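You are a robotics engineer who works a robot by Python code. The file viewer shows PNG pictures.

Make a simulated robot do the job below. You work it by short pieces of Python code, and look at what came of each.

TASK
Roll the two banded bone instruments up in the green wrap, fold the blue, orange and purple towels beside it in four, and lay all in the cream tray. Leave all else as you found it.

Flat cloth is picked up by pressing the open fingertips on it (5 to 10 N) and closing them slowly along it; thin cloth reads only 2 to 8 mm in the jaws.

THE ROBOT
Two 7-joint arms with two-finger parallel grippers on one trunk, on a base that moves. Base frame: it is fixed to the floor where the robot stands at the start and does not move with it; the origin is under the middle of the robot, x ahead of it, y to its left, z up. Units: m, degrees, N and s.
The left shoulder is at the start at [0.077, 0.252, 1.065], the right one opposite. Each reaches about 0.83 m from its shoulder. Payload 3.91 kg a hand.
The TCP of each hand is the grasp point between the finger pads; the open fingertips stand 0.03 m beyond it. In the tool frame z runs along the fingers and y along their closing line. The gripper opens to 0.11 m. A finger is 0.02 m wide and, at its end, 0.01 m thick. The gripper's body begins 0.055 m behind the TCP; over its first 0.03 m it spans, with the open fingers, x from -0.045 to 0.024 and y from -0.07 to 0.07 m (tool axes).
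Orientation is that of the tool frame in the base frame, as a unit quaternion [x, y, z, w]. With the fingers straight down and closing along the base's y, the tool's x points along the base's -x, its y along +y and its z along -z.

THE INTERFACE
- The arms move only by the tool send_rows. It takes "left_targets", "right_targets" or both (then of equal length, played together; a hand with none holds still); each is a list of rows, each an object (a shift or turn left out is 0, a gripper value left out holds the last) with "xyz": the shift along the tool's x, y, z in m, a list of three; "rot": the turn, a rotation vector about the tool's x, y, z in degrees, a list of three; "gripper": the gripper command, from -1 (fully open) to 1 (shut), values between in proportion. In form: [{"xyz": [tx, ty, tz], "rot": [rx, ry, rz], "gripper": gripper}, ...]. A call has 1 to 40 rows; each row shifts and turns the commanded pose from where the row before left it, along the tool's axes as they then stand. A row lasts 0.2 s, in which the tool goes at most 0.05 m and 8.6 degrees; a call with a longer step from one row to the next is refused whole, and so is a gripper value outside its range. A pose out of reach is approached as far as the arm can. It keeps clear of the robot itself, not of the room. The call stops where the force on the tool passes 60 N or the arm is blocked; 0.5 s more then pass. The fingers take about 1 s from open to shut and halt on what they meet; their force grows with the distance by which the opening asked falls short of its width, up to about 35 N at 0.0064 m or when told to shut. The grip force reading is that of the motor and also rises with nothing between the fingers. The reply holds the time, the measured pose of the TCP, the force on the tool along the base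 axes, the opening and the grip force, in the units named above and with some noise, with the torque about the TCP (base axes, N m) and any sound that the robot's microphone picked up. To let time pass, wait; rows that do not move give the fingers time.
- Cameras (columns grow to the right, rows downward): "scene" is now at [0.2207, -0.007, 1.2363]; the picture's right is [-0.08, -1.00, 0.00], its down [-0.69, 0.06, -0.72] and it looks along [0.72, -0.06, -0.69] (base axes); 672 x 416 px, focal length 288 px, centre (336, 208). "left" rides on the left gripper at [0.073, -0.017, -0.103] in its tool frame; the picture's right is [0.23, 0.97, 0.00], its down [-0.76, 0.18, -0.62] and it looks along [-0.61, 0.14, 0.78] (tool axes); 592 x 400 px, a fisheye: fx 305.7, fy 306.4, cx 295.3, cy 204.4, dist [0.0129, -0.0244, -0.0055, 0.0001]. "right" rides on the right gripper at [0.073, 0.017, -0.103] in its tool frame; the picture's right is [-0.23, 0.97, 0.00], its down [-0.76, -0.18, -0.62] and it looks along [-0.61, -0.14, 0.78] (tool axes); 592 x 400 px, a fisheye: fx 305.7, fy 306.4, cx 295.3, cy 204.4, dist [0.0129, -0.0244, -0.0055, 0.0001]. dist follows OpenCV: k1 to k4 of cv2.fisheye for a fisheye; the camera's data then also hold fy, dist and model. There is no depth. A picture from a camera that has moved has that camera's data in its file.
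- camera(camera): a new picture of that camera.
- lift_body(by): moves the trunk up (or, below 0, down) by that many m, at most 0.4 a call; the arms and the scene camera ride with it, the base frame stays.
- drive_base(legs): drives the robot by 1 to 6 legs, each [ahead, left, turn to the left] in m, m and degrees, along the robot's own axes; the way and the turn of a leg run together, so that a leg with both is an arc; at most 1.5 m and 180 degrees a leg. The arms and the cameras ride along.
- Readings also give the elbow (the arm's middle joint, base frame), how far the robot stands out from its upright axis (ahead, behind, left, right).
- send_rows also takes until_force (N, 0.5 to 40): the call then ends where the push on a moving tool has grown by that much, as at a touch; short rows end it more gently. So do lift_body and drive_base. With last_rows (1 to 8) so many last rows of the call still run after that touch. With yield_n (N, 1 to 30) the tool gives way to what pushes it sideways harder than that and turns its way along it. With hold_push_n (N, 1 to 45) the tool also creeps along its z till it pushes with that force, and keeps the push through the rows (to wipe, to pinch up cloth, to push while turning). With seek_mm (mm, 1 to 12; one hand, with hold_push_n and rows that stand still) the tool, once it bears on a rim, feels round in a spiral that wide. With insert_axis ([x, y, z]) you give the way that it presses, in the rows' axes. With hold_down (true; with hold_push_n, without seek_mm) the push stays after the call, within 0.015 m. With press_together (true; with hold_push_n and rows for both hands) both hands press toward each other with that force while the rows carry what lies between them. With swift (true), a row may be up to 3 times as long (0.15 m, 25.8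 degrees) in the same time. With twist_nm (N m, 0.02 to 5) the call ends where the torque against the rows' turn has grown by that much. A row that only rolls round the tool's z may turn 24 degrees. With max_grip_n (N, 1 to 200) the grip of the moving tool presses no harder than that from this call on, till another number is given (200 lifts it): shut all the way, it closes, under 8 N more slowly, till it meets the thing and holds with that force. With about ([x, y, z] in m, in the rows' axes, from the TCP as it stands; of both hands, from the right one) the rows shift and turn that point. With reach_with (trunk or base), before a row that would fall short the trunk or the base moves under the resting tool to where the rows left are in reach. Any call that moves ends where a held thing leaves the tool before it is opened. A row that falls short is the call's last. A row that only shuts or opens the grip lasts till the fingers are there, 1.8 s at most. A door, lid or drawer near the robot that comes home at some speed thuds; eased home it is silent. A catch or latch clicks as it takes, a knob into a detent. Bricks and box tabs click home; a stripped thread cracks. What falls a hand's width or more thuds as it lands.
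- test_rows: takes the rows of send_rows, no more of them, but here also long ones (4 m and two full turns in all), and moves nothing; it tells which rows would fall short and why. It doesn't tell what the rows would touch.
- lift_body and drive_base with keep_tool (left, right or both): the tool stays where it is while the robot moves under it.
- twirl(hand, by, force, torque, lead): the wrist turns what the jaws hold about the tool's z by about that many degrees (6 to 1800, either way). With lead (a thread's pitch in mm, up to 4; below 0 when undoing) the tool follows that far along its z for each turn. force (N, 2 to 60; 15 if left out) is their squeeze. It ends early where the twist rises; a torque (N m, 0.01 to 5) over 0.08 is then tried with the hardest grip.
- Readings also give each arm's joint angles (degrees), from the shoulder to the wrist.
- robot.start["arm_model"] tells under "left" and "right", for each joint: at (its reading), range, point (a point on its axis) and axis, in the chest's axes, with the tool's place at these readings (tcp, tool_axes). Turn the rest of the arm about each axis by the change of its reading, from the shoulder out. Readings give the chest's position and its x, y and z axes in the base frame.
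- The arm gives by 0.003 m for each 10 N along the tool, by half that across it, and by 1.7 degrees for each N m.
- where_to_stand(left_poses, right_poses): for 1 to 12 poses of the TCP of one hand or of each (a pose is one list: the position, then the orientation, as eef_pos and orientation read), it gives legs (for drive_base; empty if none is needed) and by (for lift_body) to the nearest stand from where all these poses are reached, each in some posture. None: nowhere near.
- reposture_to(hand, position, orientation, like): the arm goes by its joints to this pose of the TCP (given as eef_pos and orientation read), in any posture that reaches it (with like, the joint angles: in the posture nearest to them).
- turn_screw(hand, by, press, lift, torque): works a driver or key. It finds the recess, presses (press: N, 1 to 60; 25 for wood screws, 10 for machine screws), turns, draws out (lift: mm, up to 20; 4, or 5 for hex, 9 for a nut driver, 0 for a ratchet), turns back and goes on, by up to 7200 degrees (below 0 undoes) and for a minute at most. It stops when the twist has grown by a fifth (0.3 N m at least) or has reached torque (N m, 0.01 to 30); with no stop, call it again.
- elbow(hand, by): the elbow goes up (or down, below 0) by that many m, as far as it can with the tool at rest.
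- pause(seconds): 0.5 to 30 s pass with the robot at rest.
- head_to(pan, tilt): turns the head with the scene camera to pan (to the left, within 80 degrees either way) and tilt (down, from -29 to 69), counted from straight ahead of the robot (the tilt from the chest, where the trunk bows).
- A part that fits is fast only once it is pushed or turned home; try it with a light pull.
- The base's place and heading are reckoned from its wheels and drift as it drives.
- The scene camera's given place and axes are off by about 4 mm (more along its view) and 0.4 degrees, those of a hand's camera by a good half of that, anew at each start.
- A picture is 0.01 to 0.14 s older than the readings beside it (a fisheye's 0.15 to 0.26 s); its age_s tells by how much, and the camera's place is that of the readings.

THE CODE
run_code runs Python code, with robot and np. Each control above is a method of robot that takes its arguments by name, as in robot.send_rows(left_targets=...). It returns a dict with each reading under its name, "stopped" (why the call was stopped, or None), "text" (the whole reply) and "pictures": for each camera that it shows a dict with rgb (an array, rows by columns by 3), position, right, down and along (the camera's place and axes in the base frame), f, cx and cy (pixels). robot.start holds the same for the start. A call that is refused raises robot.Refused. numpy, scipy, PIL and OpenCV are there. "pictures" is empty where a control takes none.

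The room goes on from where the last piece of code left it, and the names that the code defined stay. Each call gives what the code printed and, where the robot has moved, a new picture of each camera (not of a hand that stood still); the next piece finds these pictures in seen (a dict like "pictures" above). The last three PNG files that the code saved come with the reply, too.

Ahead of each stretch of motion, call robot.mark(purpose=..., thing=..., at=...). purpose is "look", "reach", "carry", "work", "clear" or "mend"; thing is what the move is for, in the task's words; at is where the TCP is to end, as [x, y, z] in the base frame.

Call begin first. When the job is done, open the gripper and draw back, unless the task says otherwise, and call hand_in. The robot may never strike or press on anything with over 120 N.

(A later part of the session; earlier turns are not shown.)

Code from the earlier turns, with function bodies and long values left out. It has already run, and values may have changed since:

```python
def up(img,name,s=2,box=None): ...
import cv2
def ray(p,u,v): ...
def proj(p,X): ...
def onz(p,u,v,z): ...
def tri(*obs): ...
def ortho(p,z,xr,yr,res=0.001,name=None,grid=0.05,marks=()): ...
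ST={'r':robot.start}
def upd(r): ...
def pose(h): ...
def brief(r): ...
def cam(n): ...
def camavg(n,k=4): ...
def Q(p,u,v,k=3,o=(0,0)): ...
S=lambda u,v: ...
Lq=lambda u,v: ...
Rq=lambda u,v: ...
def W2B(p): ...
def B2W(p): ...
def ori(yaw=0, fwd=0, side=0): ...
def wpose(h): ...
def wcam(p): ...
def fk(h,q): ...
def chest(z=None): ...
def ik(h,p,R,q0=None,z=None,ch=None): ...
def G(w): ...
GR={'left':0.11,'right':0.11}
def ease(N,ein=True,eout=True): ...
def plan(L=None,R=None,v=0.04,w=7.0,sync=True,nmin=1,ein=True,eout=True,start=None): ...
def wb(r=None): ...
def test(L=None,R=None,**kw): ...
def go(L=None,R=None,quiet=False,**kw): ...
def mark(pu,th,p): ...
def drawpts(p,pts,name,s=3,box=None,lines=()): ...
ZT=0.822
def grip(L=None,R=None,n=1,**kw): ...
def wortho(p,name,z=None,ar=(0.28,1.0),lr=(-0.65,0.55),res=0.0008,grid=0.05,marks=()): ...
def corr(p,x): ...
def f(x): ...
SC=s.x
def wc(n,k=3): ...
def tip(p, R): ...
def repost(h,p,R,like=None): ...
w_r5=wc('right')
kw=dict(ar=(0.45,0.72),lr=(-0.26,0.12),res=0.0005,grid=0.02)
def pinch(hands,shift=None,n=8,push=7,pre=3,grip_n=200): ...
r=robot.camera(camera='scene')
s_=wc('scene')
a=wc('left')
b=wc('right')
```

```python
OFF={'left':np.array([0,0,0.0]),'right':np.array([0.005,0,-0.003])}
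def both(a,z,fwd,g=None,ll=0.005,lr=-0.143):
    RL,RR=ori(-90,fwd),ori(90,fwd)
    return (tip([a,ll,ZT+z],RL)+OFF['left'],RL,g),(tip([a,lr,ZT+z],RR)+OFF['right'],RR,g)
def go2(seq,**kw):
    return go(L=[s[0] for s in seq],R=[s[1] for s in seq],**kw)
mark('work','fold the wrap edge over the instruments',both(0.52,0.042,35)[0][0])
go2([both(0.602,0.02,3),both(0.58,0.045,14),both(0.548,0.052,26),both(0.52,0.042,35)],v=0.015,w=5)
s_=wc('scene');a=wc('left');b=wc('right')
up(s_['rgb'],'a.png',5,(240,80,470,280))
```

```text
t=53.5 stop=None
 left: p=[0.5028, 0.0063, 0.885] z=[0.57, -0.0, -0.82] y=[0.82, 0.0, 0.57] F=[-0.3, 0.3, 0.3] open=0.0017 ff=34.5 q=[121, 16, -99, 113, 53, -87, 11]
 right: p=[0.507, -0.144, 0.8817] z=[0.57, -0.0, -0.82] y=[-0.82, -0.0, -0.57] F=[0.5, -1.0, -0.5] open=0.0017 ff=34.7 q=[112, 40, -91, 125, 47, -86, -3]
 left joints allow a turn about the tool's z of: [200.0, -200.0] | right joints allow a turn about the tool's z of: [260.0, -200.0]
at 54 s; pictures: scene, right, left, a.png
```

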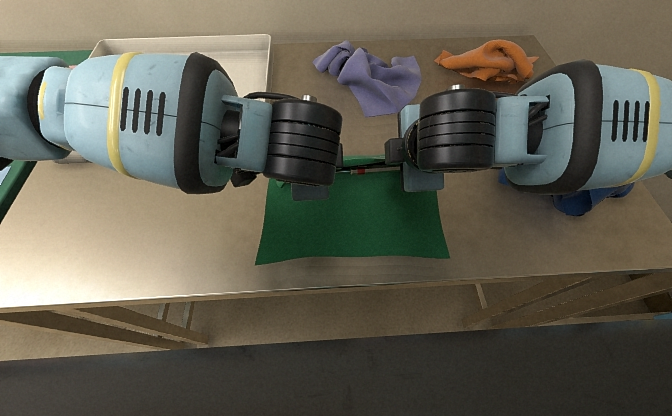

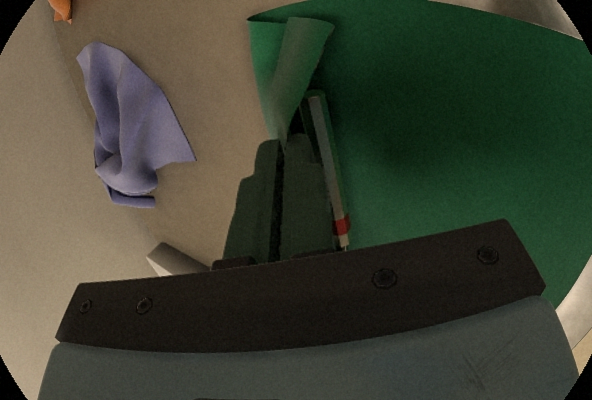

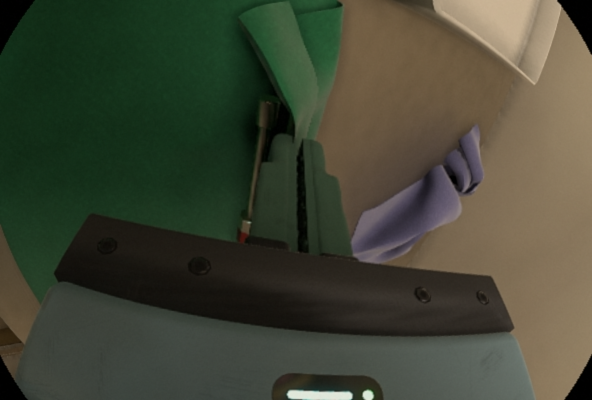

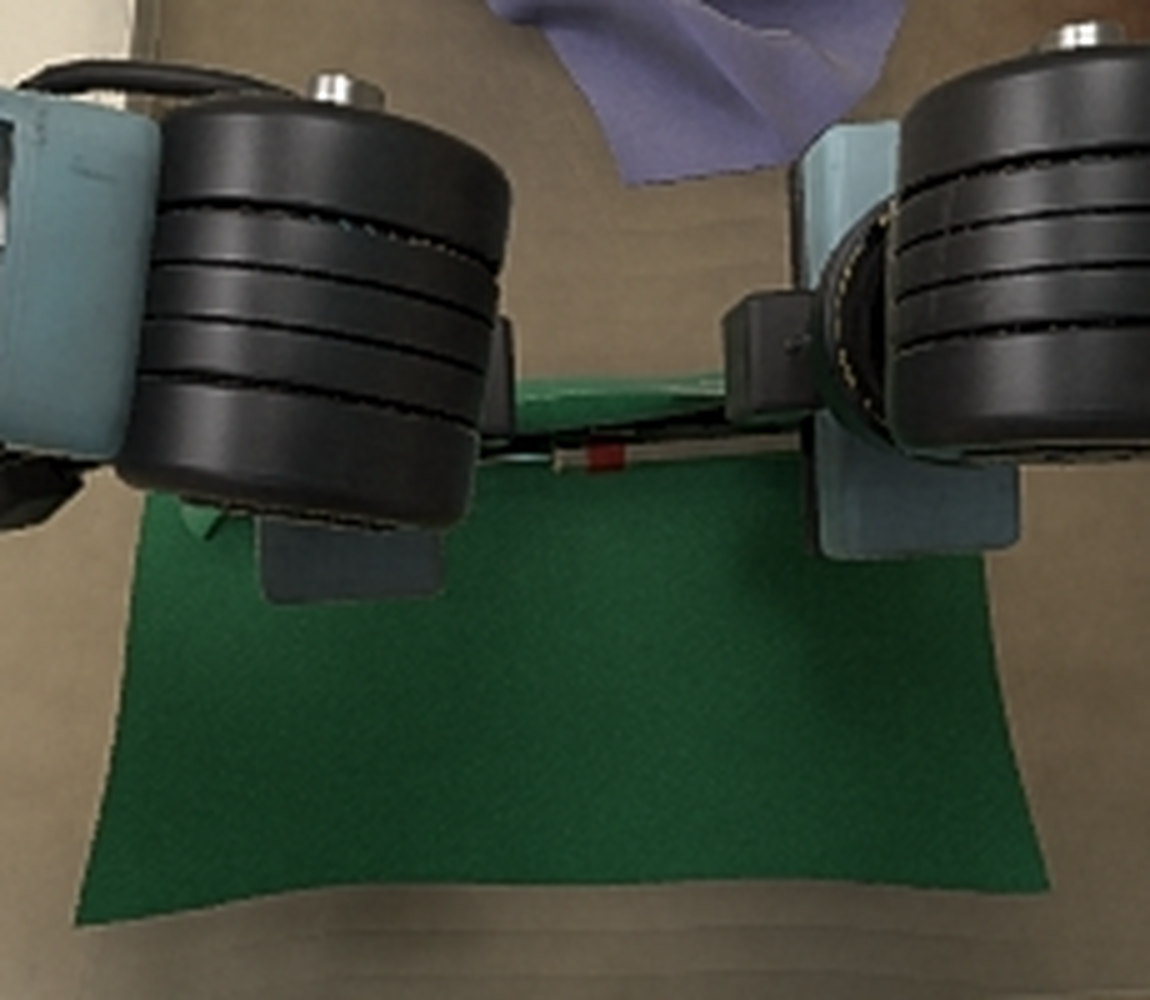

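```python
mark('work','fold the wrap edge over the instruments',both(0.47,0.022,45)[0][0])
go2([both(0.495,0.036,41),both(0.47,0.022,45)],v=0.012,w=5)
s_=wc('scene');a=wc('left');b=wc('right')
def bright(img,g=0.7): return (255*(img/255.)**g).astype(np.uint8)
up(bright(s_['rgb']),'a.png',5,(240,100,470,280)); up(bright(a['rgb']),'b.png',3,(100,0,480,270)); up(bright(b['rgb']),'c.png',3,(100,0,480,270))
```

```text
t=55.4 stop=None
 left: p=[0.4486, 0.0052, 0.8646] z=[0.71, -0.0, -0.7] y=[0.7, -0.0, 0.71] F=[-0.5, 0.5, 0.4] open=0.0017 ff=35.1 q=[119, 12, -106, 124, 38, -97, 26]
 right: p=[0.4539, -0.1424, 0.8629] z=[0.71, 0.0, -0.71] y=[-0.71, 0.0, -0.71] F=[0.4, -1.5, -0.4] open=0.0017 ff=35.2 q=[107, 41, -97, 138, 26, -94, 8]
 left joints allow a turn about the tool's z of: [170.0, -230.0] | right joints allow a turn about the tool's z of: [250.0, -220.0]
at 55 s; pictures: scene, right, left, a.png, b.png, c.png
```

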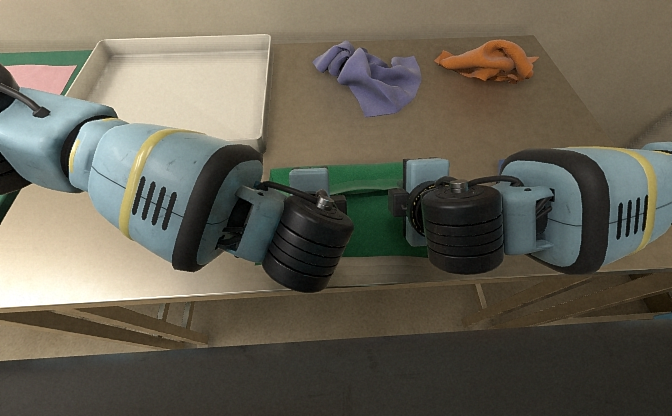

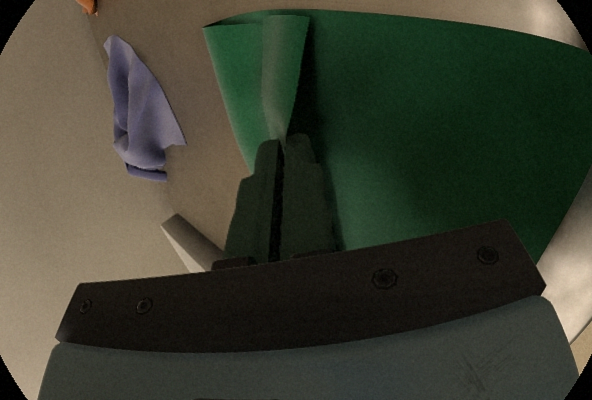

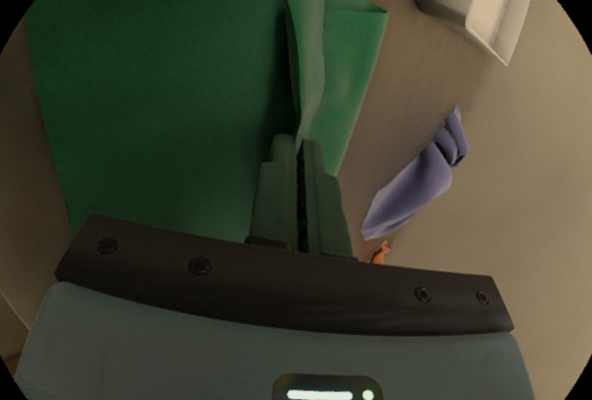

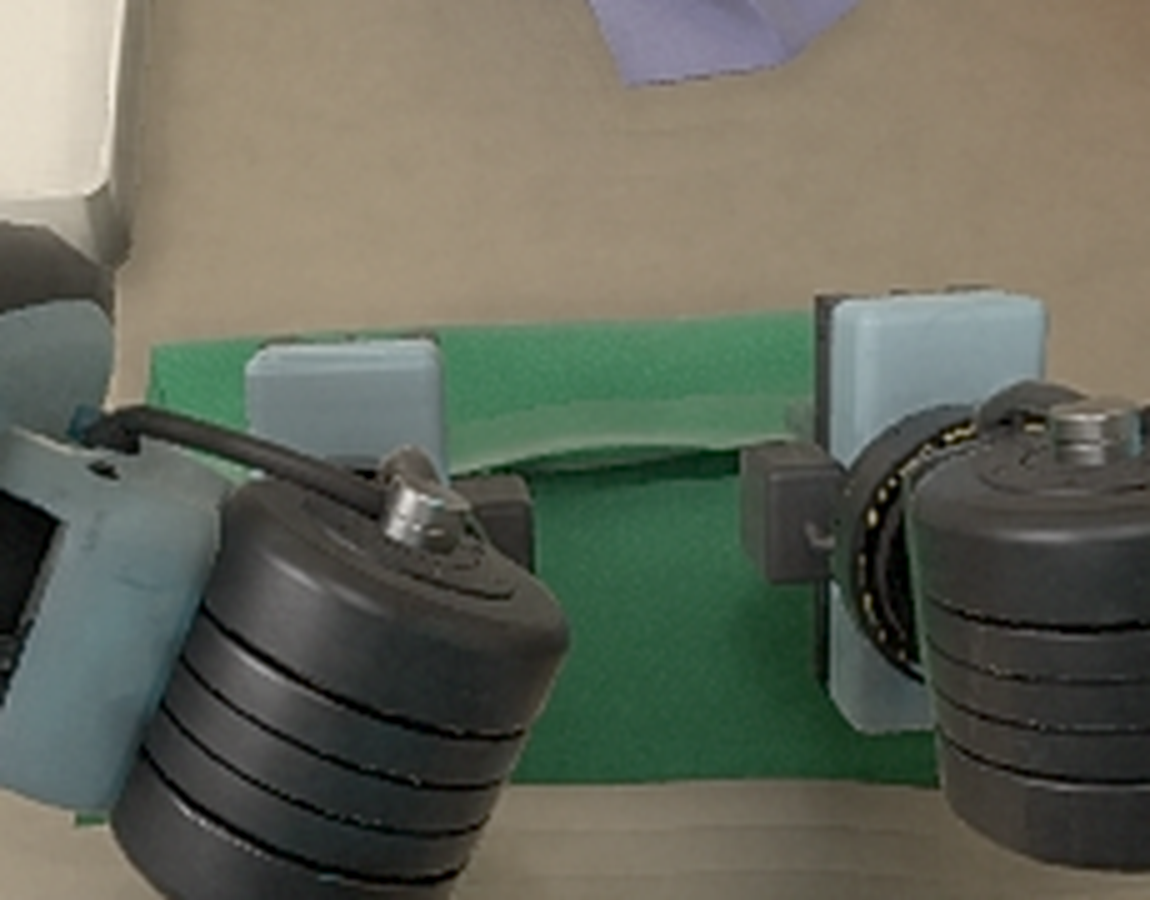

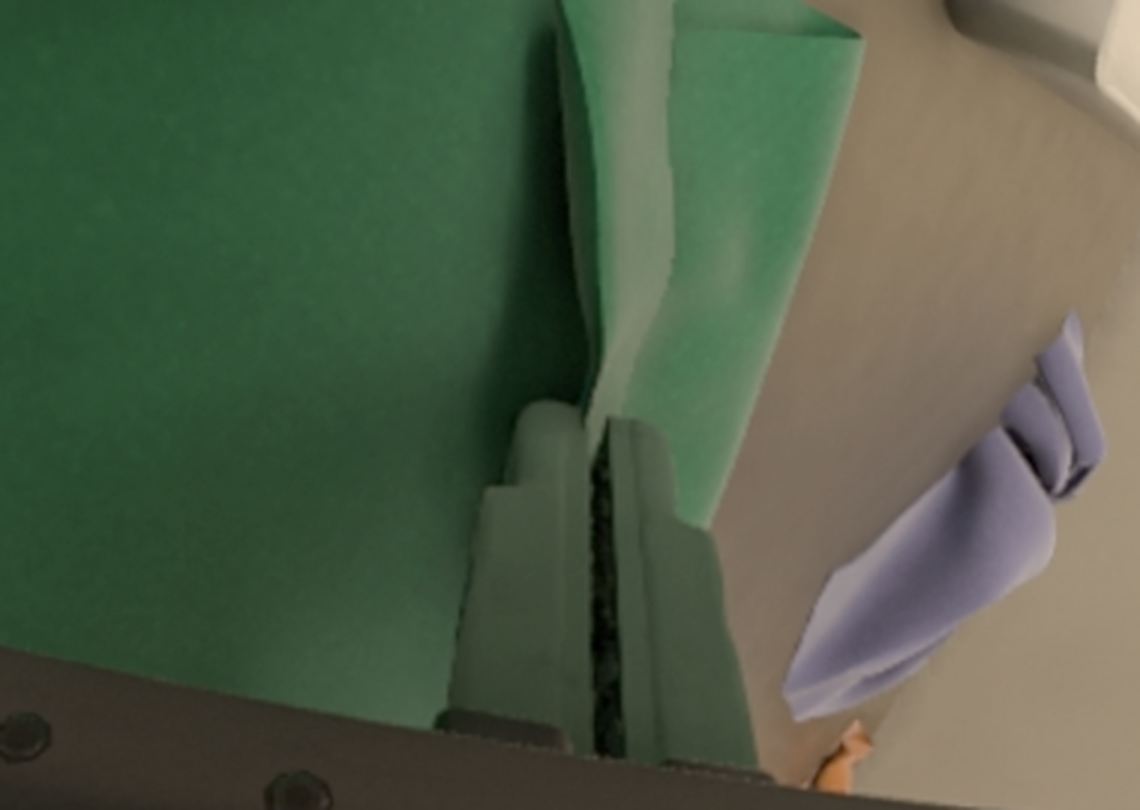

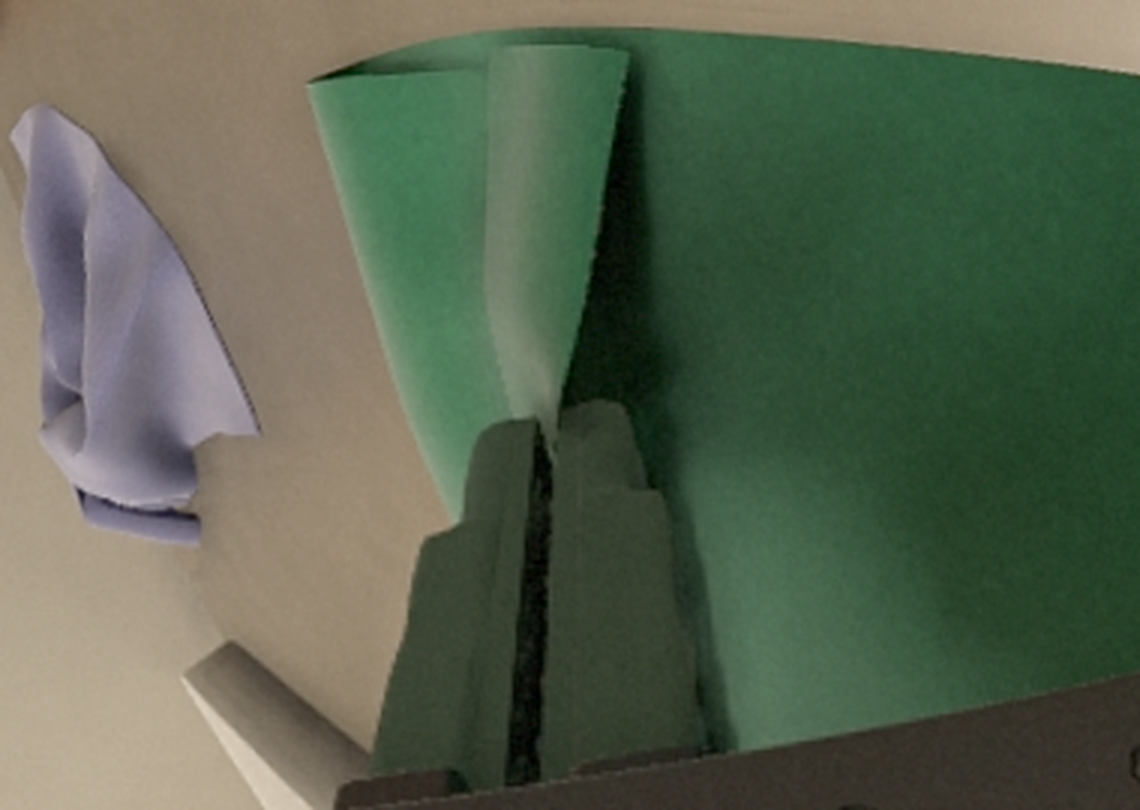

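```python
mark('clear','edge of the green wrap',both(0.46,0.04,42)[0][0])
grip(L=0.024,R=0.024)
mark('reach','bundle in the green wrap',both(0.52,0.06,-20)[0][0])
go2([both(0.458,0.036,43),both(0.47,0.062,20,0.04),both(0.525,0.06,-20,0.06)],v=0.03)
s_=wc('scene');a=wc('left');b=wc('right')
up(bright(s_['rgb']),'a.png',5,(240,100,470,280)); up(bright(a['rgb']),'b.png',3,(100,0,480,270)); up(bright(b['rgb']),'c.png',3,(100,0,480,270))
```

```text
t=56.0 stop=None
 left: p=[0.4486, 0.0053, 0.8646] z=[0.71, -0.0, -0.7] y=[0.7, -0.0, 0.71] F=[-0.6, 0.6, 0.2] open=0.0238 ff=0.0 q=[119, 12, -106, 124, 38, -97, 26]
 right: p=[0.4538, -0.1423, 0.8629] z=[0.71, 0.0, -0.71] y=[-0.71, 0.0, -0.71] F=[0.5, -1.6, -0.5] open=0.0238 ff=0.1 q=[107, 41, -97, 138, 26, -94, 8]
 left joints allow a turn about the tool's z of: [170.0, -230.0] | right joints allow a turn about the tool's z of: [250.0, -220.0]
t=58.9 stop=None
 left: p=[0.5353, 0.0046, 0.9101] z=[-0.34, 0.0, -0.94] y=[0.94, 0.0, -0.34] F=[0.5, -0.2, -0.1] open=0.0588 ff=0.1 q=[117, 5, -84, 62, 102, -104, -30]
 right: p=[0.5403, -0.1437, 0.9068] z=[-0.34, 0.01, -0.94] y=[-0.94, -0.0, 0.34] F=[0.0, 0.6, 0.1] open=0.0588 ff=0.0 q=[118, 24, -86, 76, 103, -104, -37]
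 left joints allow a turn about the tool's z of: [140.0, -220.0] | right joints allow a turn about the tool's z of: [210.0, -130.0]
at 59 s; pictures: scene, right, left, a.png, b.png, c.png
```

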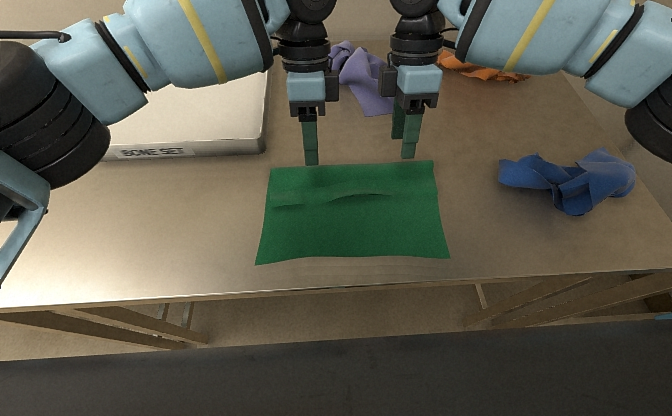

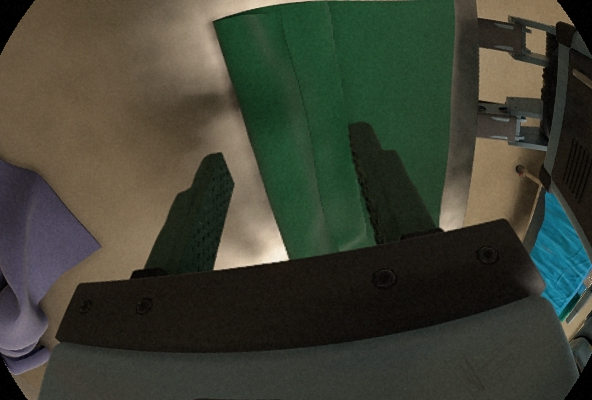

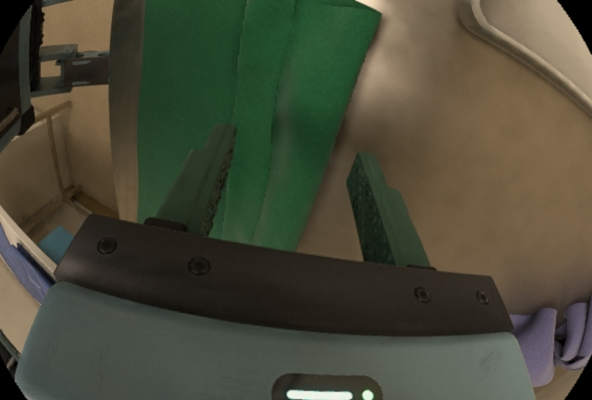

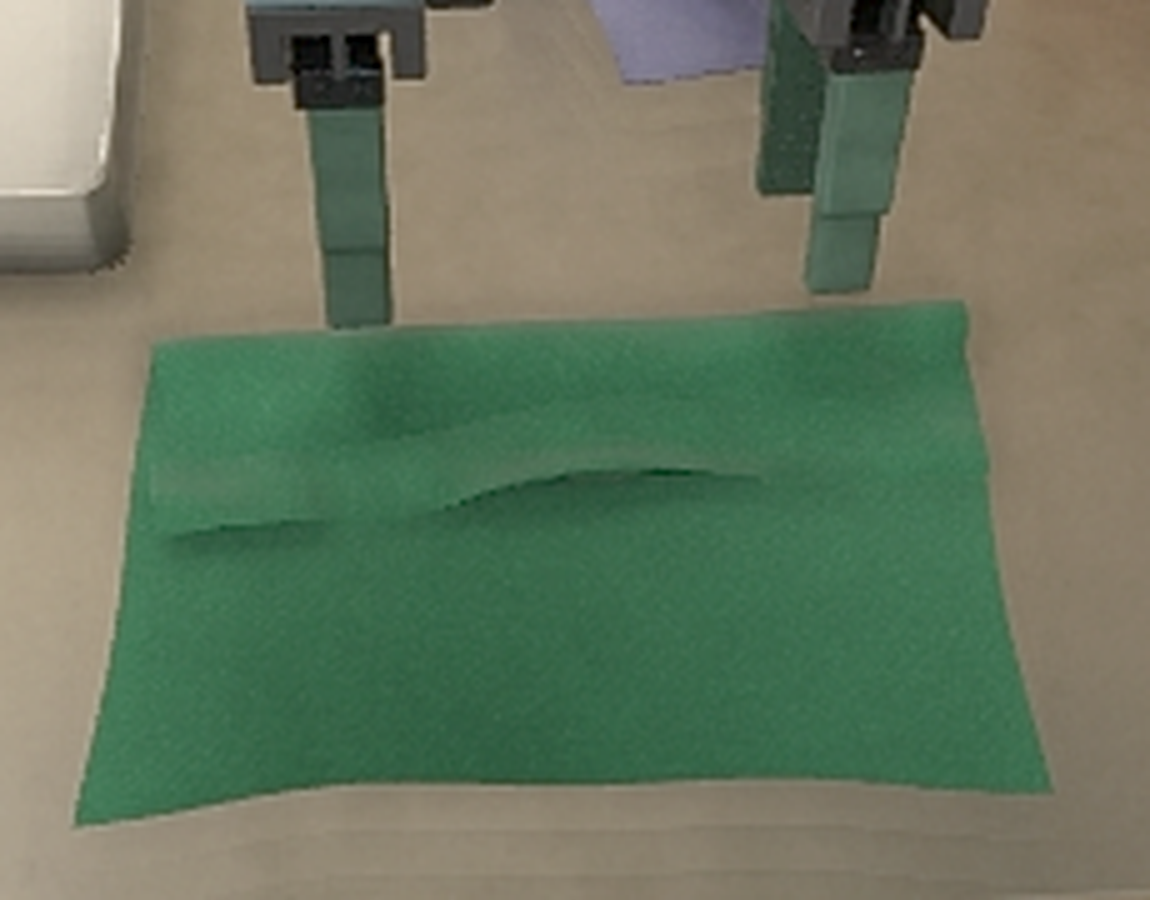

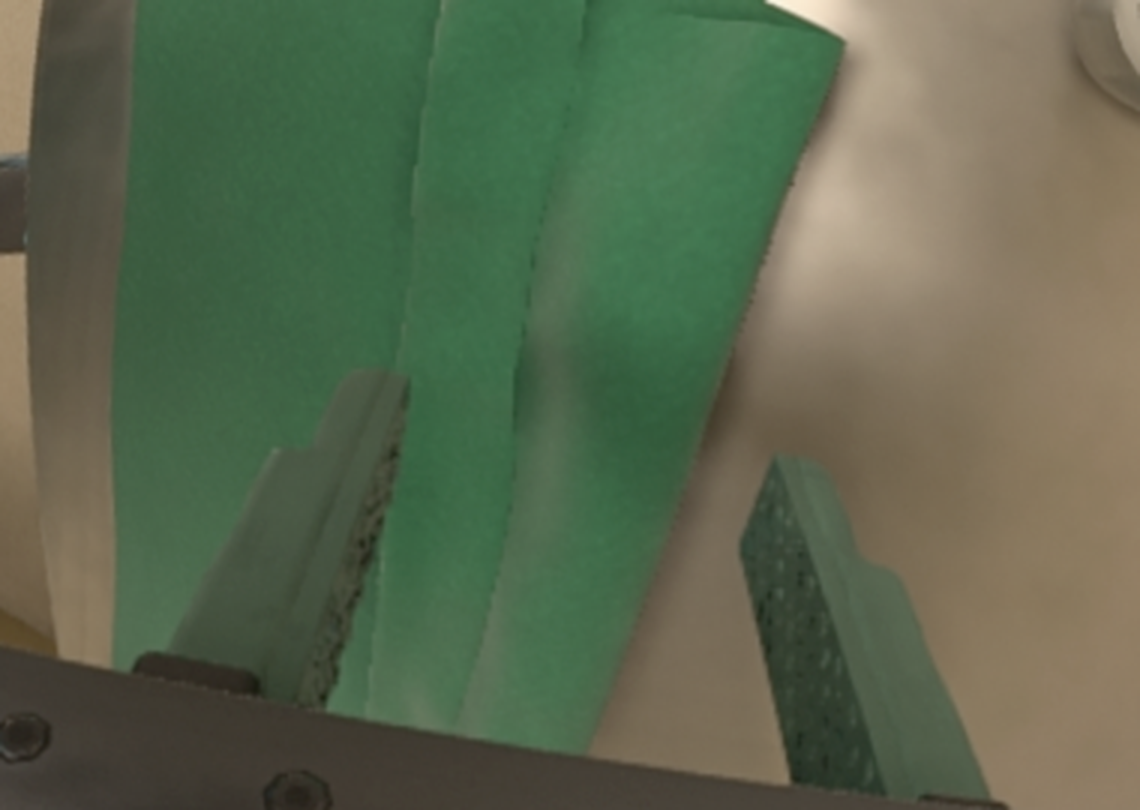

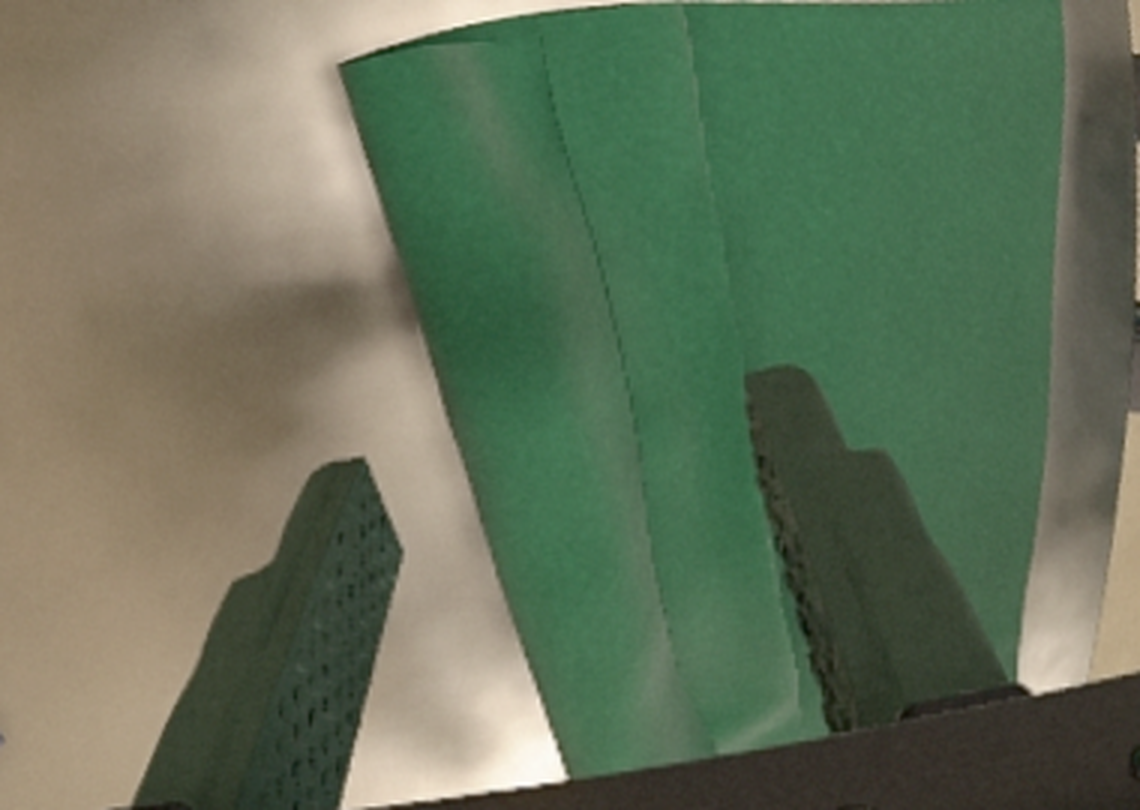

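```python
def enh(p,g=0.6,c=1.0):
    p=dict(p); x=(p['rgb']/255.)**g
    if c!=1:
        m=cv2.GaussianBlur(x,(0,0),12); x=m+(x-m)*c
    p['rgb']=(255*np.clip(x,0,1)).astype(np.uint8); return p
def three(z,ar,lr,res=0.0005,grid=0.02,c=2.0,k=4):
    global s_,a,b
    s_=wc('scene',k);a=wc('left',k);b=wc('right',k)
    for p,n in((s_,'a.png'),(a,'b.png'),(b,'c.png')): wortho(enh(p,0.7,c),n,z=z,ar=ar,lr=lr,res=res,grid=grid)
three(ZT+0.008,(0.32,0.6),(-0.26,0.13),res=0.0004)
```

```text
at 59 s; pictures: a.png, b.png, c.png
```

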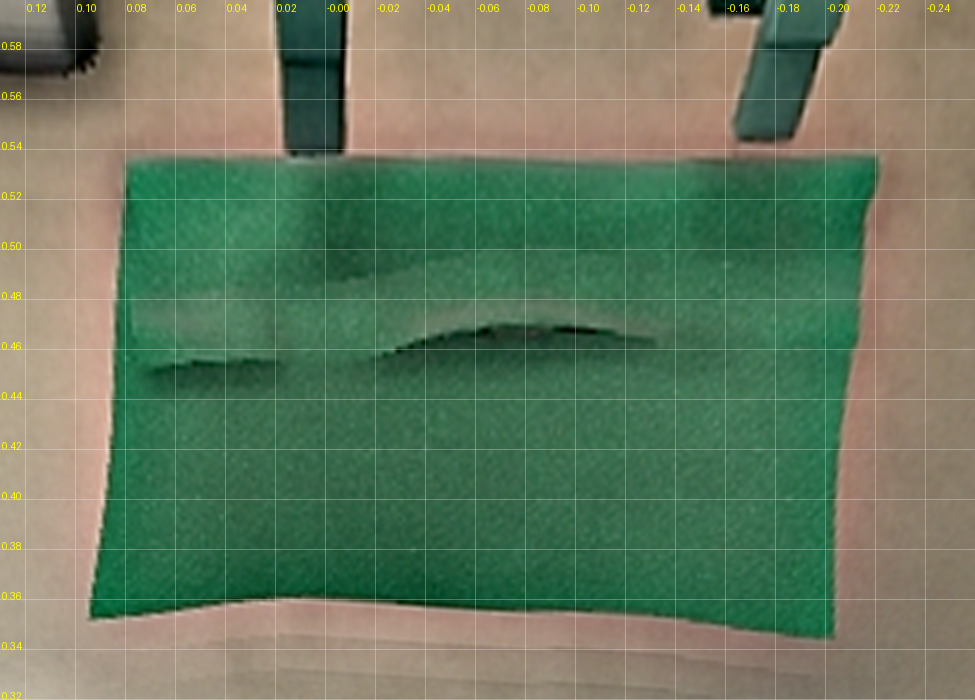

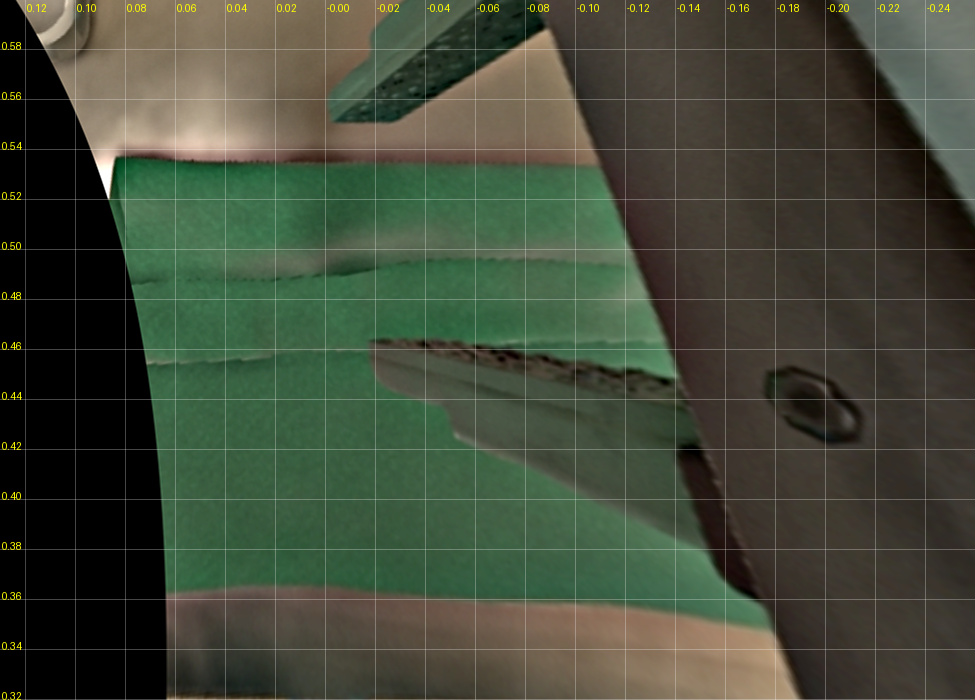

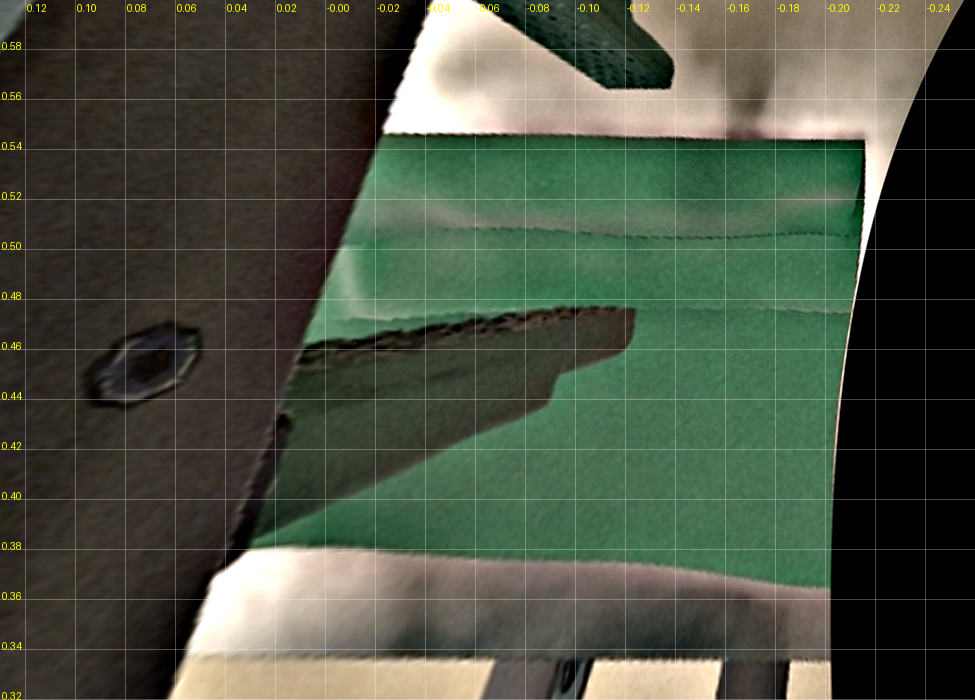

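```python
def tippts(h,hw=0.008):
    p,Rr=wpose(h); w_=ST['r'][h+'_opening']
    return [p+Rr.apply([x,y*w_/2,0.03]) for y in(-1,1) for x in(hw,-hw)]
drawpts(enh(a),tippts('left'),'a.png',6,(180,100,420,220))
drawpts(enh(b),tippts('right'),'b.png',6,(180,100,420,220))
drawpts(enh(s_),tippts('left')+tippts('right'),'c.png',7,(280,90,450,190))
```

```text
at 59 s; pictures: a.png, b.png, c.png
```

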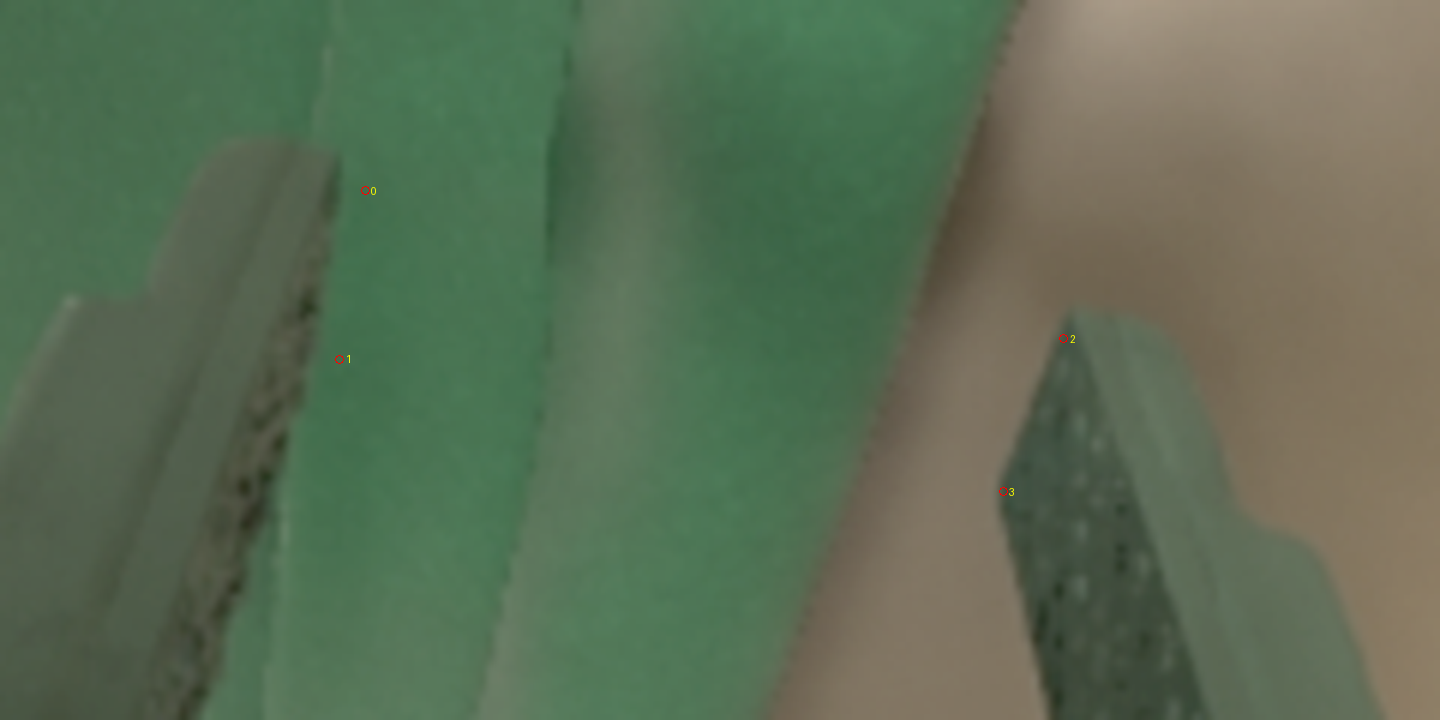

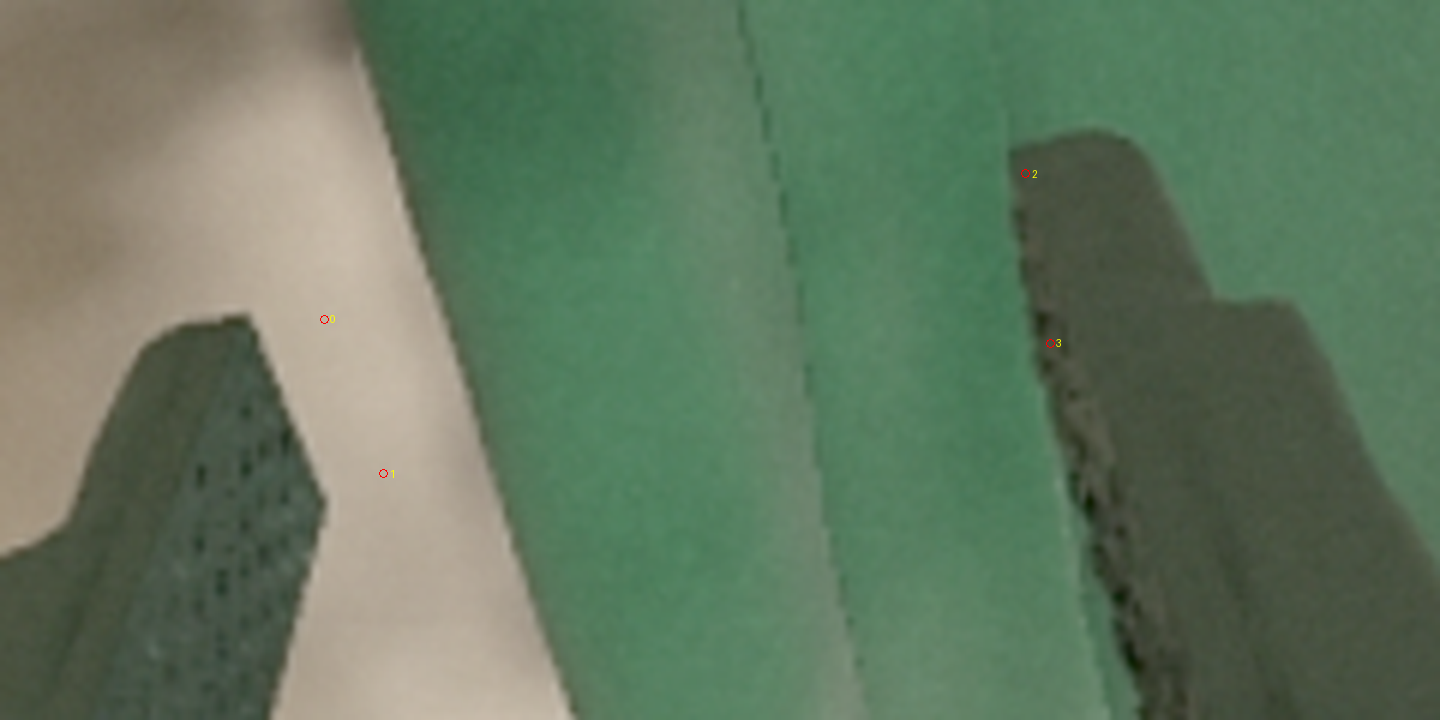

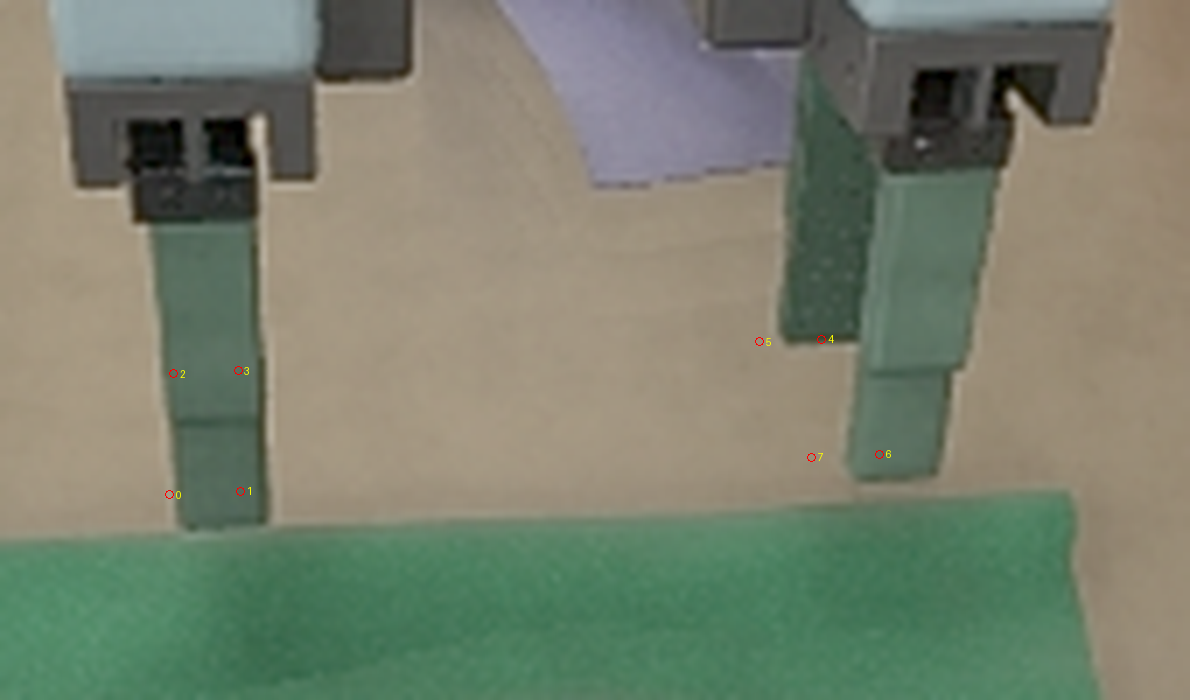

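```python
HC={'left':np.array([0.0008,0.0005,0,0,0,0]),'right':np.array([0.003,0,0,0,0,0]),'scene':SC}
def wc(n,k=3): return corr(wcam(camavg(n,k)),HC[n])
mark('reach','near edge of the green wrap',both(0.38,0.03,0)[0][0])
go2([both(0.44,0.055,-8,0.04),both(0.38,0.03,0,0.03)],v=0.035)
three(ZT+0.001,(0.30,0.56),(-0.24,0.12),res=0.0004,c=1.5)
```

```text
t=60.6 stop=None
 left: p=[0.3797, 0.0055, 0.8816] z=[-0.0, -0.0, -1.0] y=[1.0, -0.01, -0.0] F=[0.3, 0.0, 0.1] open=0.0312 ff=0.0 q=[117, 16, -89, 116, 86, -91, 10]
 right: p=[0.3853, -0.143, 0.8787] z=[0.0, -0.0, -1.0] y=[-1.0, 0.0, -0.0] F=[-0.5, 0.1, 0.3] open=0.0298 ff=0.0 q=[116, 40, -89, 129, 86, -91, -2]
 left joints allow a turn about the tool's z of: [180.0, -160.0] | right joints allow a turn about the tool's z of: [170.0, -170.0]
at 61 s; pictures: scene, right, left, a.png, b.png, c.png
```

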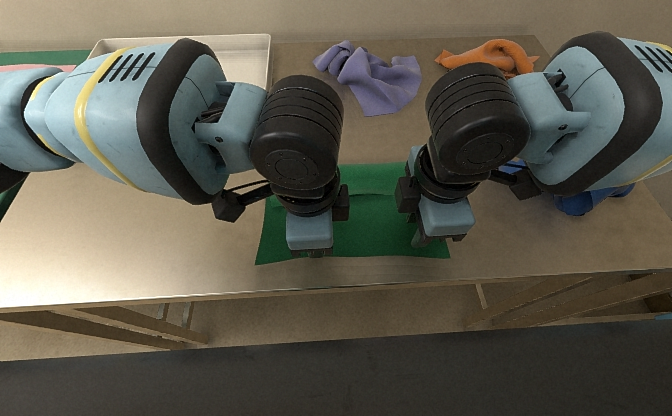

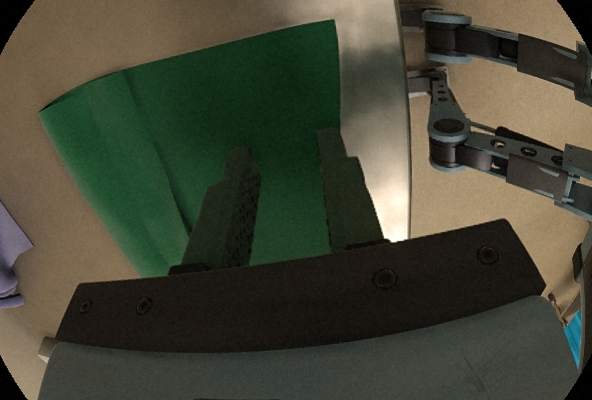

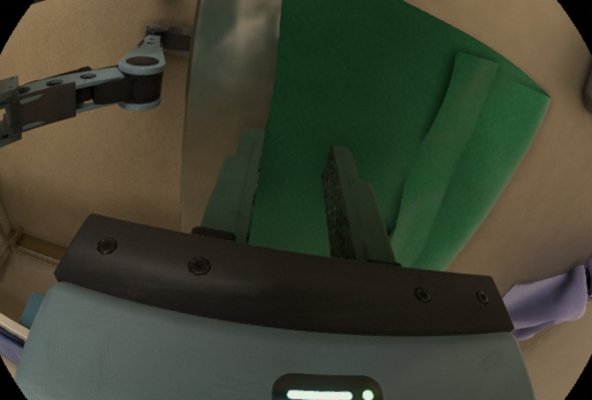

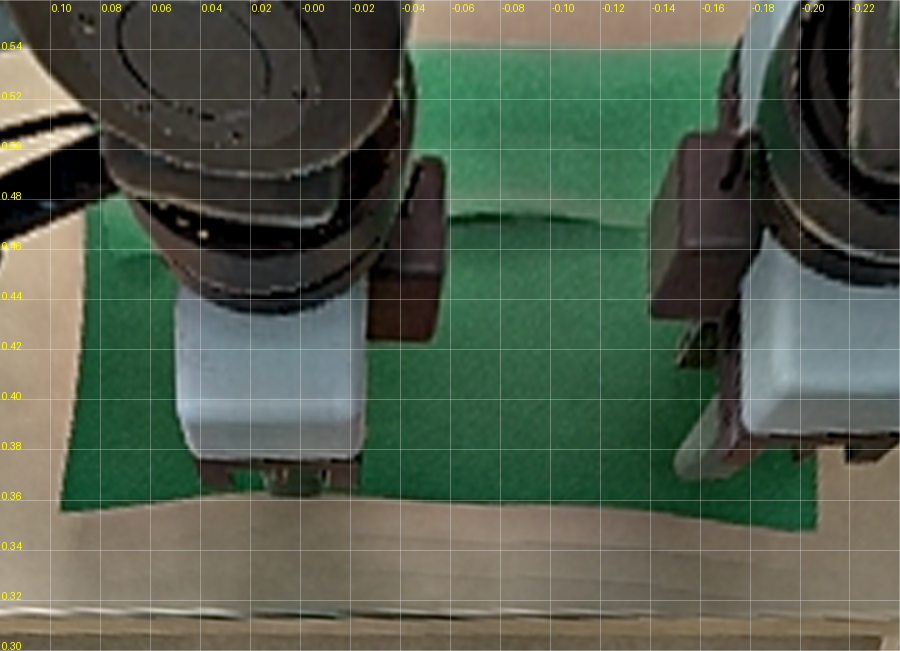

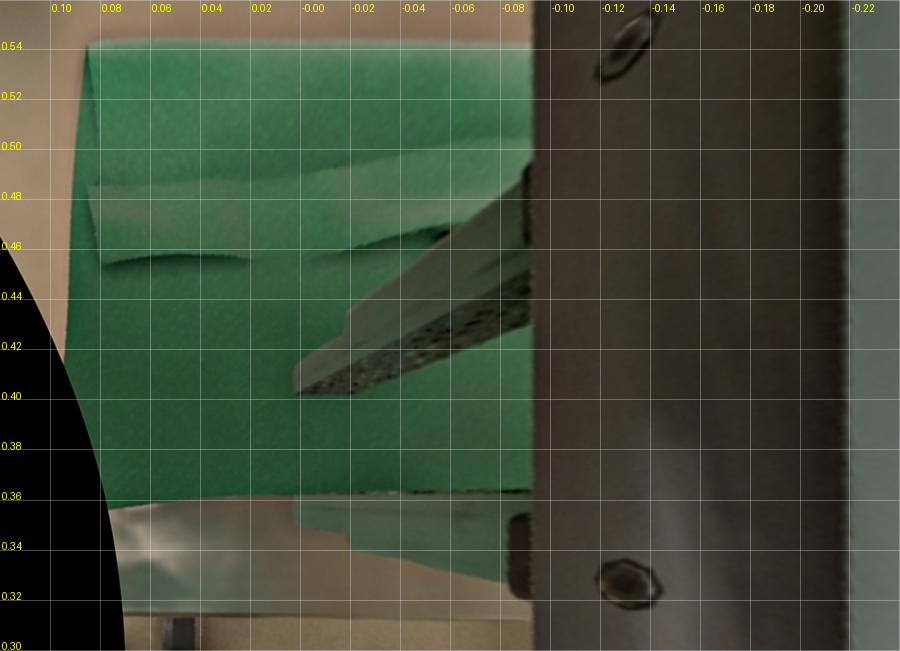

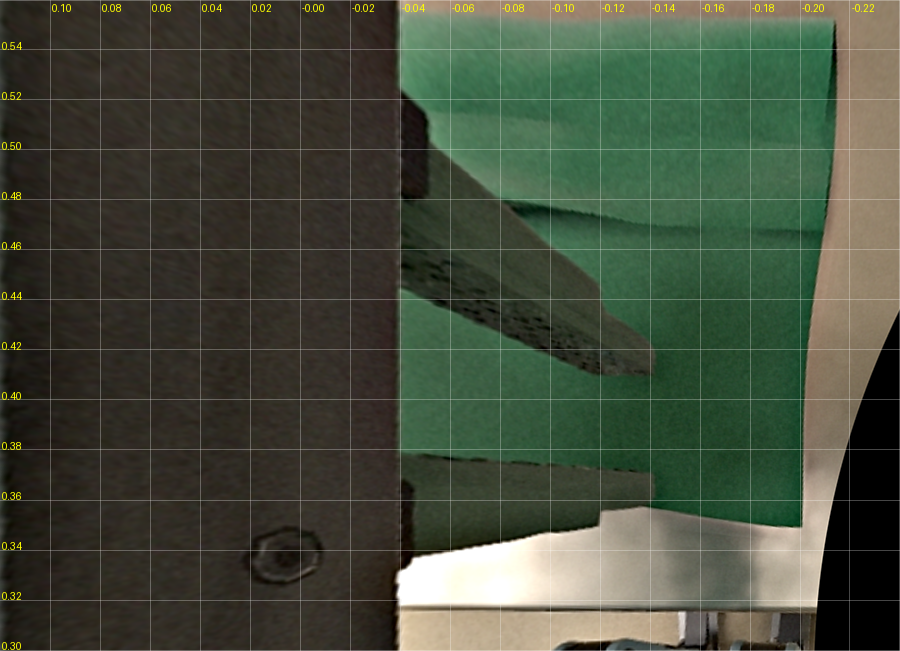

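```python
mark('reach','near edge of the green wrap',[0.384,0.005,0.854])
go(L=[([0.384,0.005,ZT+0.036],ori(-90))],R=[([0.378,-0.143,ZT+0.033],ori(90))],v=0.02,quiet=True,until_force=4)
mark('work','pinch the near edge of the green wrap',[0.396,0.005,0.854])
r=pinch(['left','right'],shift=[0.012,0,0],n=6)
a=wc('left');b=wc('right')
up(bright(a['rgb']),'b.png',3,(100,0,480,270)); up(bright(b['rgb']),'c.png',3,(100,0,480,270))
```

```text
t=64.5 stop=None
 left: p=[0.3957, 0.0045, 0.8541] z=[-0.0, -0.0, -1.0] y=[1.0, 0.0, -0.0] F=[-1.3, 0.1, 6.7] open=0.0022 ff=10.2 q=[114, 16, -91, 113, 83, -89, 7]
 right: p=[0.3884, -0.1427, 0.8515] z=[-0.0, 0.01, -1.0] y=[-1.0, -0.01, 0.0] F=[-1.4, 0.0, 7.1] open=0.0019 ff=34.9 q=[113, 40, -90, 128, 82, -89, -4]
 left joints allow a turn about the tool's z of: [180.0, -170.0] | right joints allow a turn about the tool's z of: [180.0, -170.0]
at 65 s; pictures: scene, right, left, b.png, c.png
```

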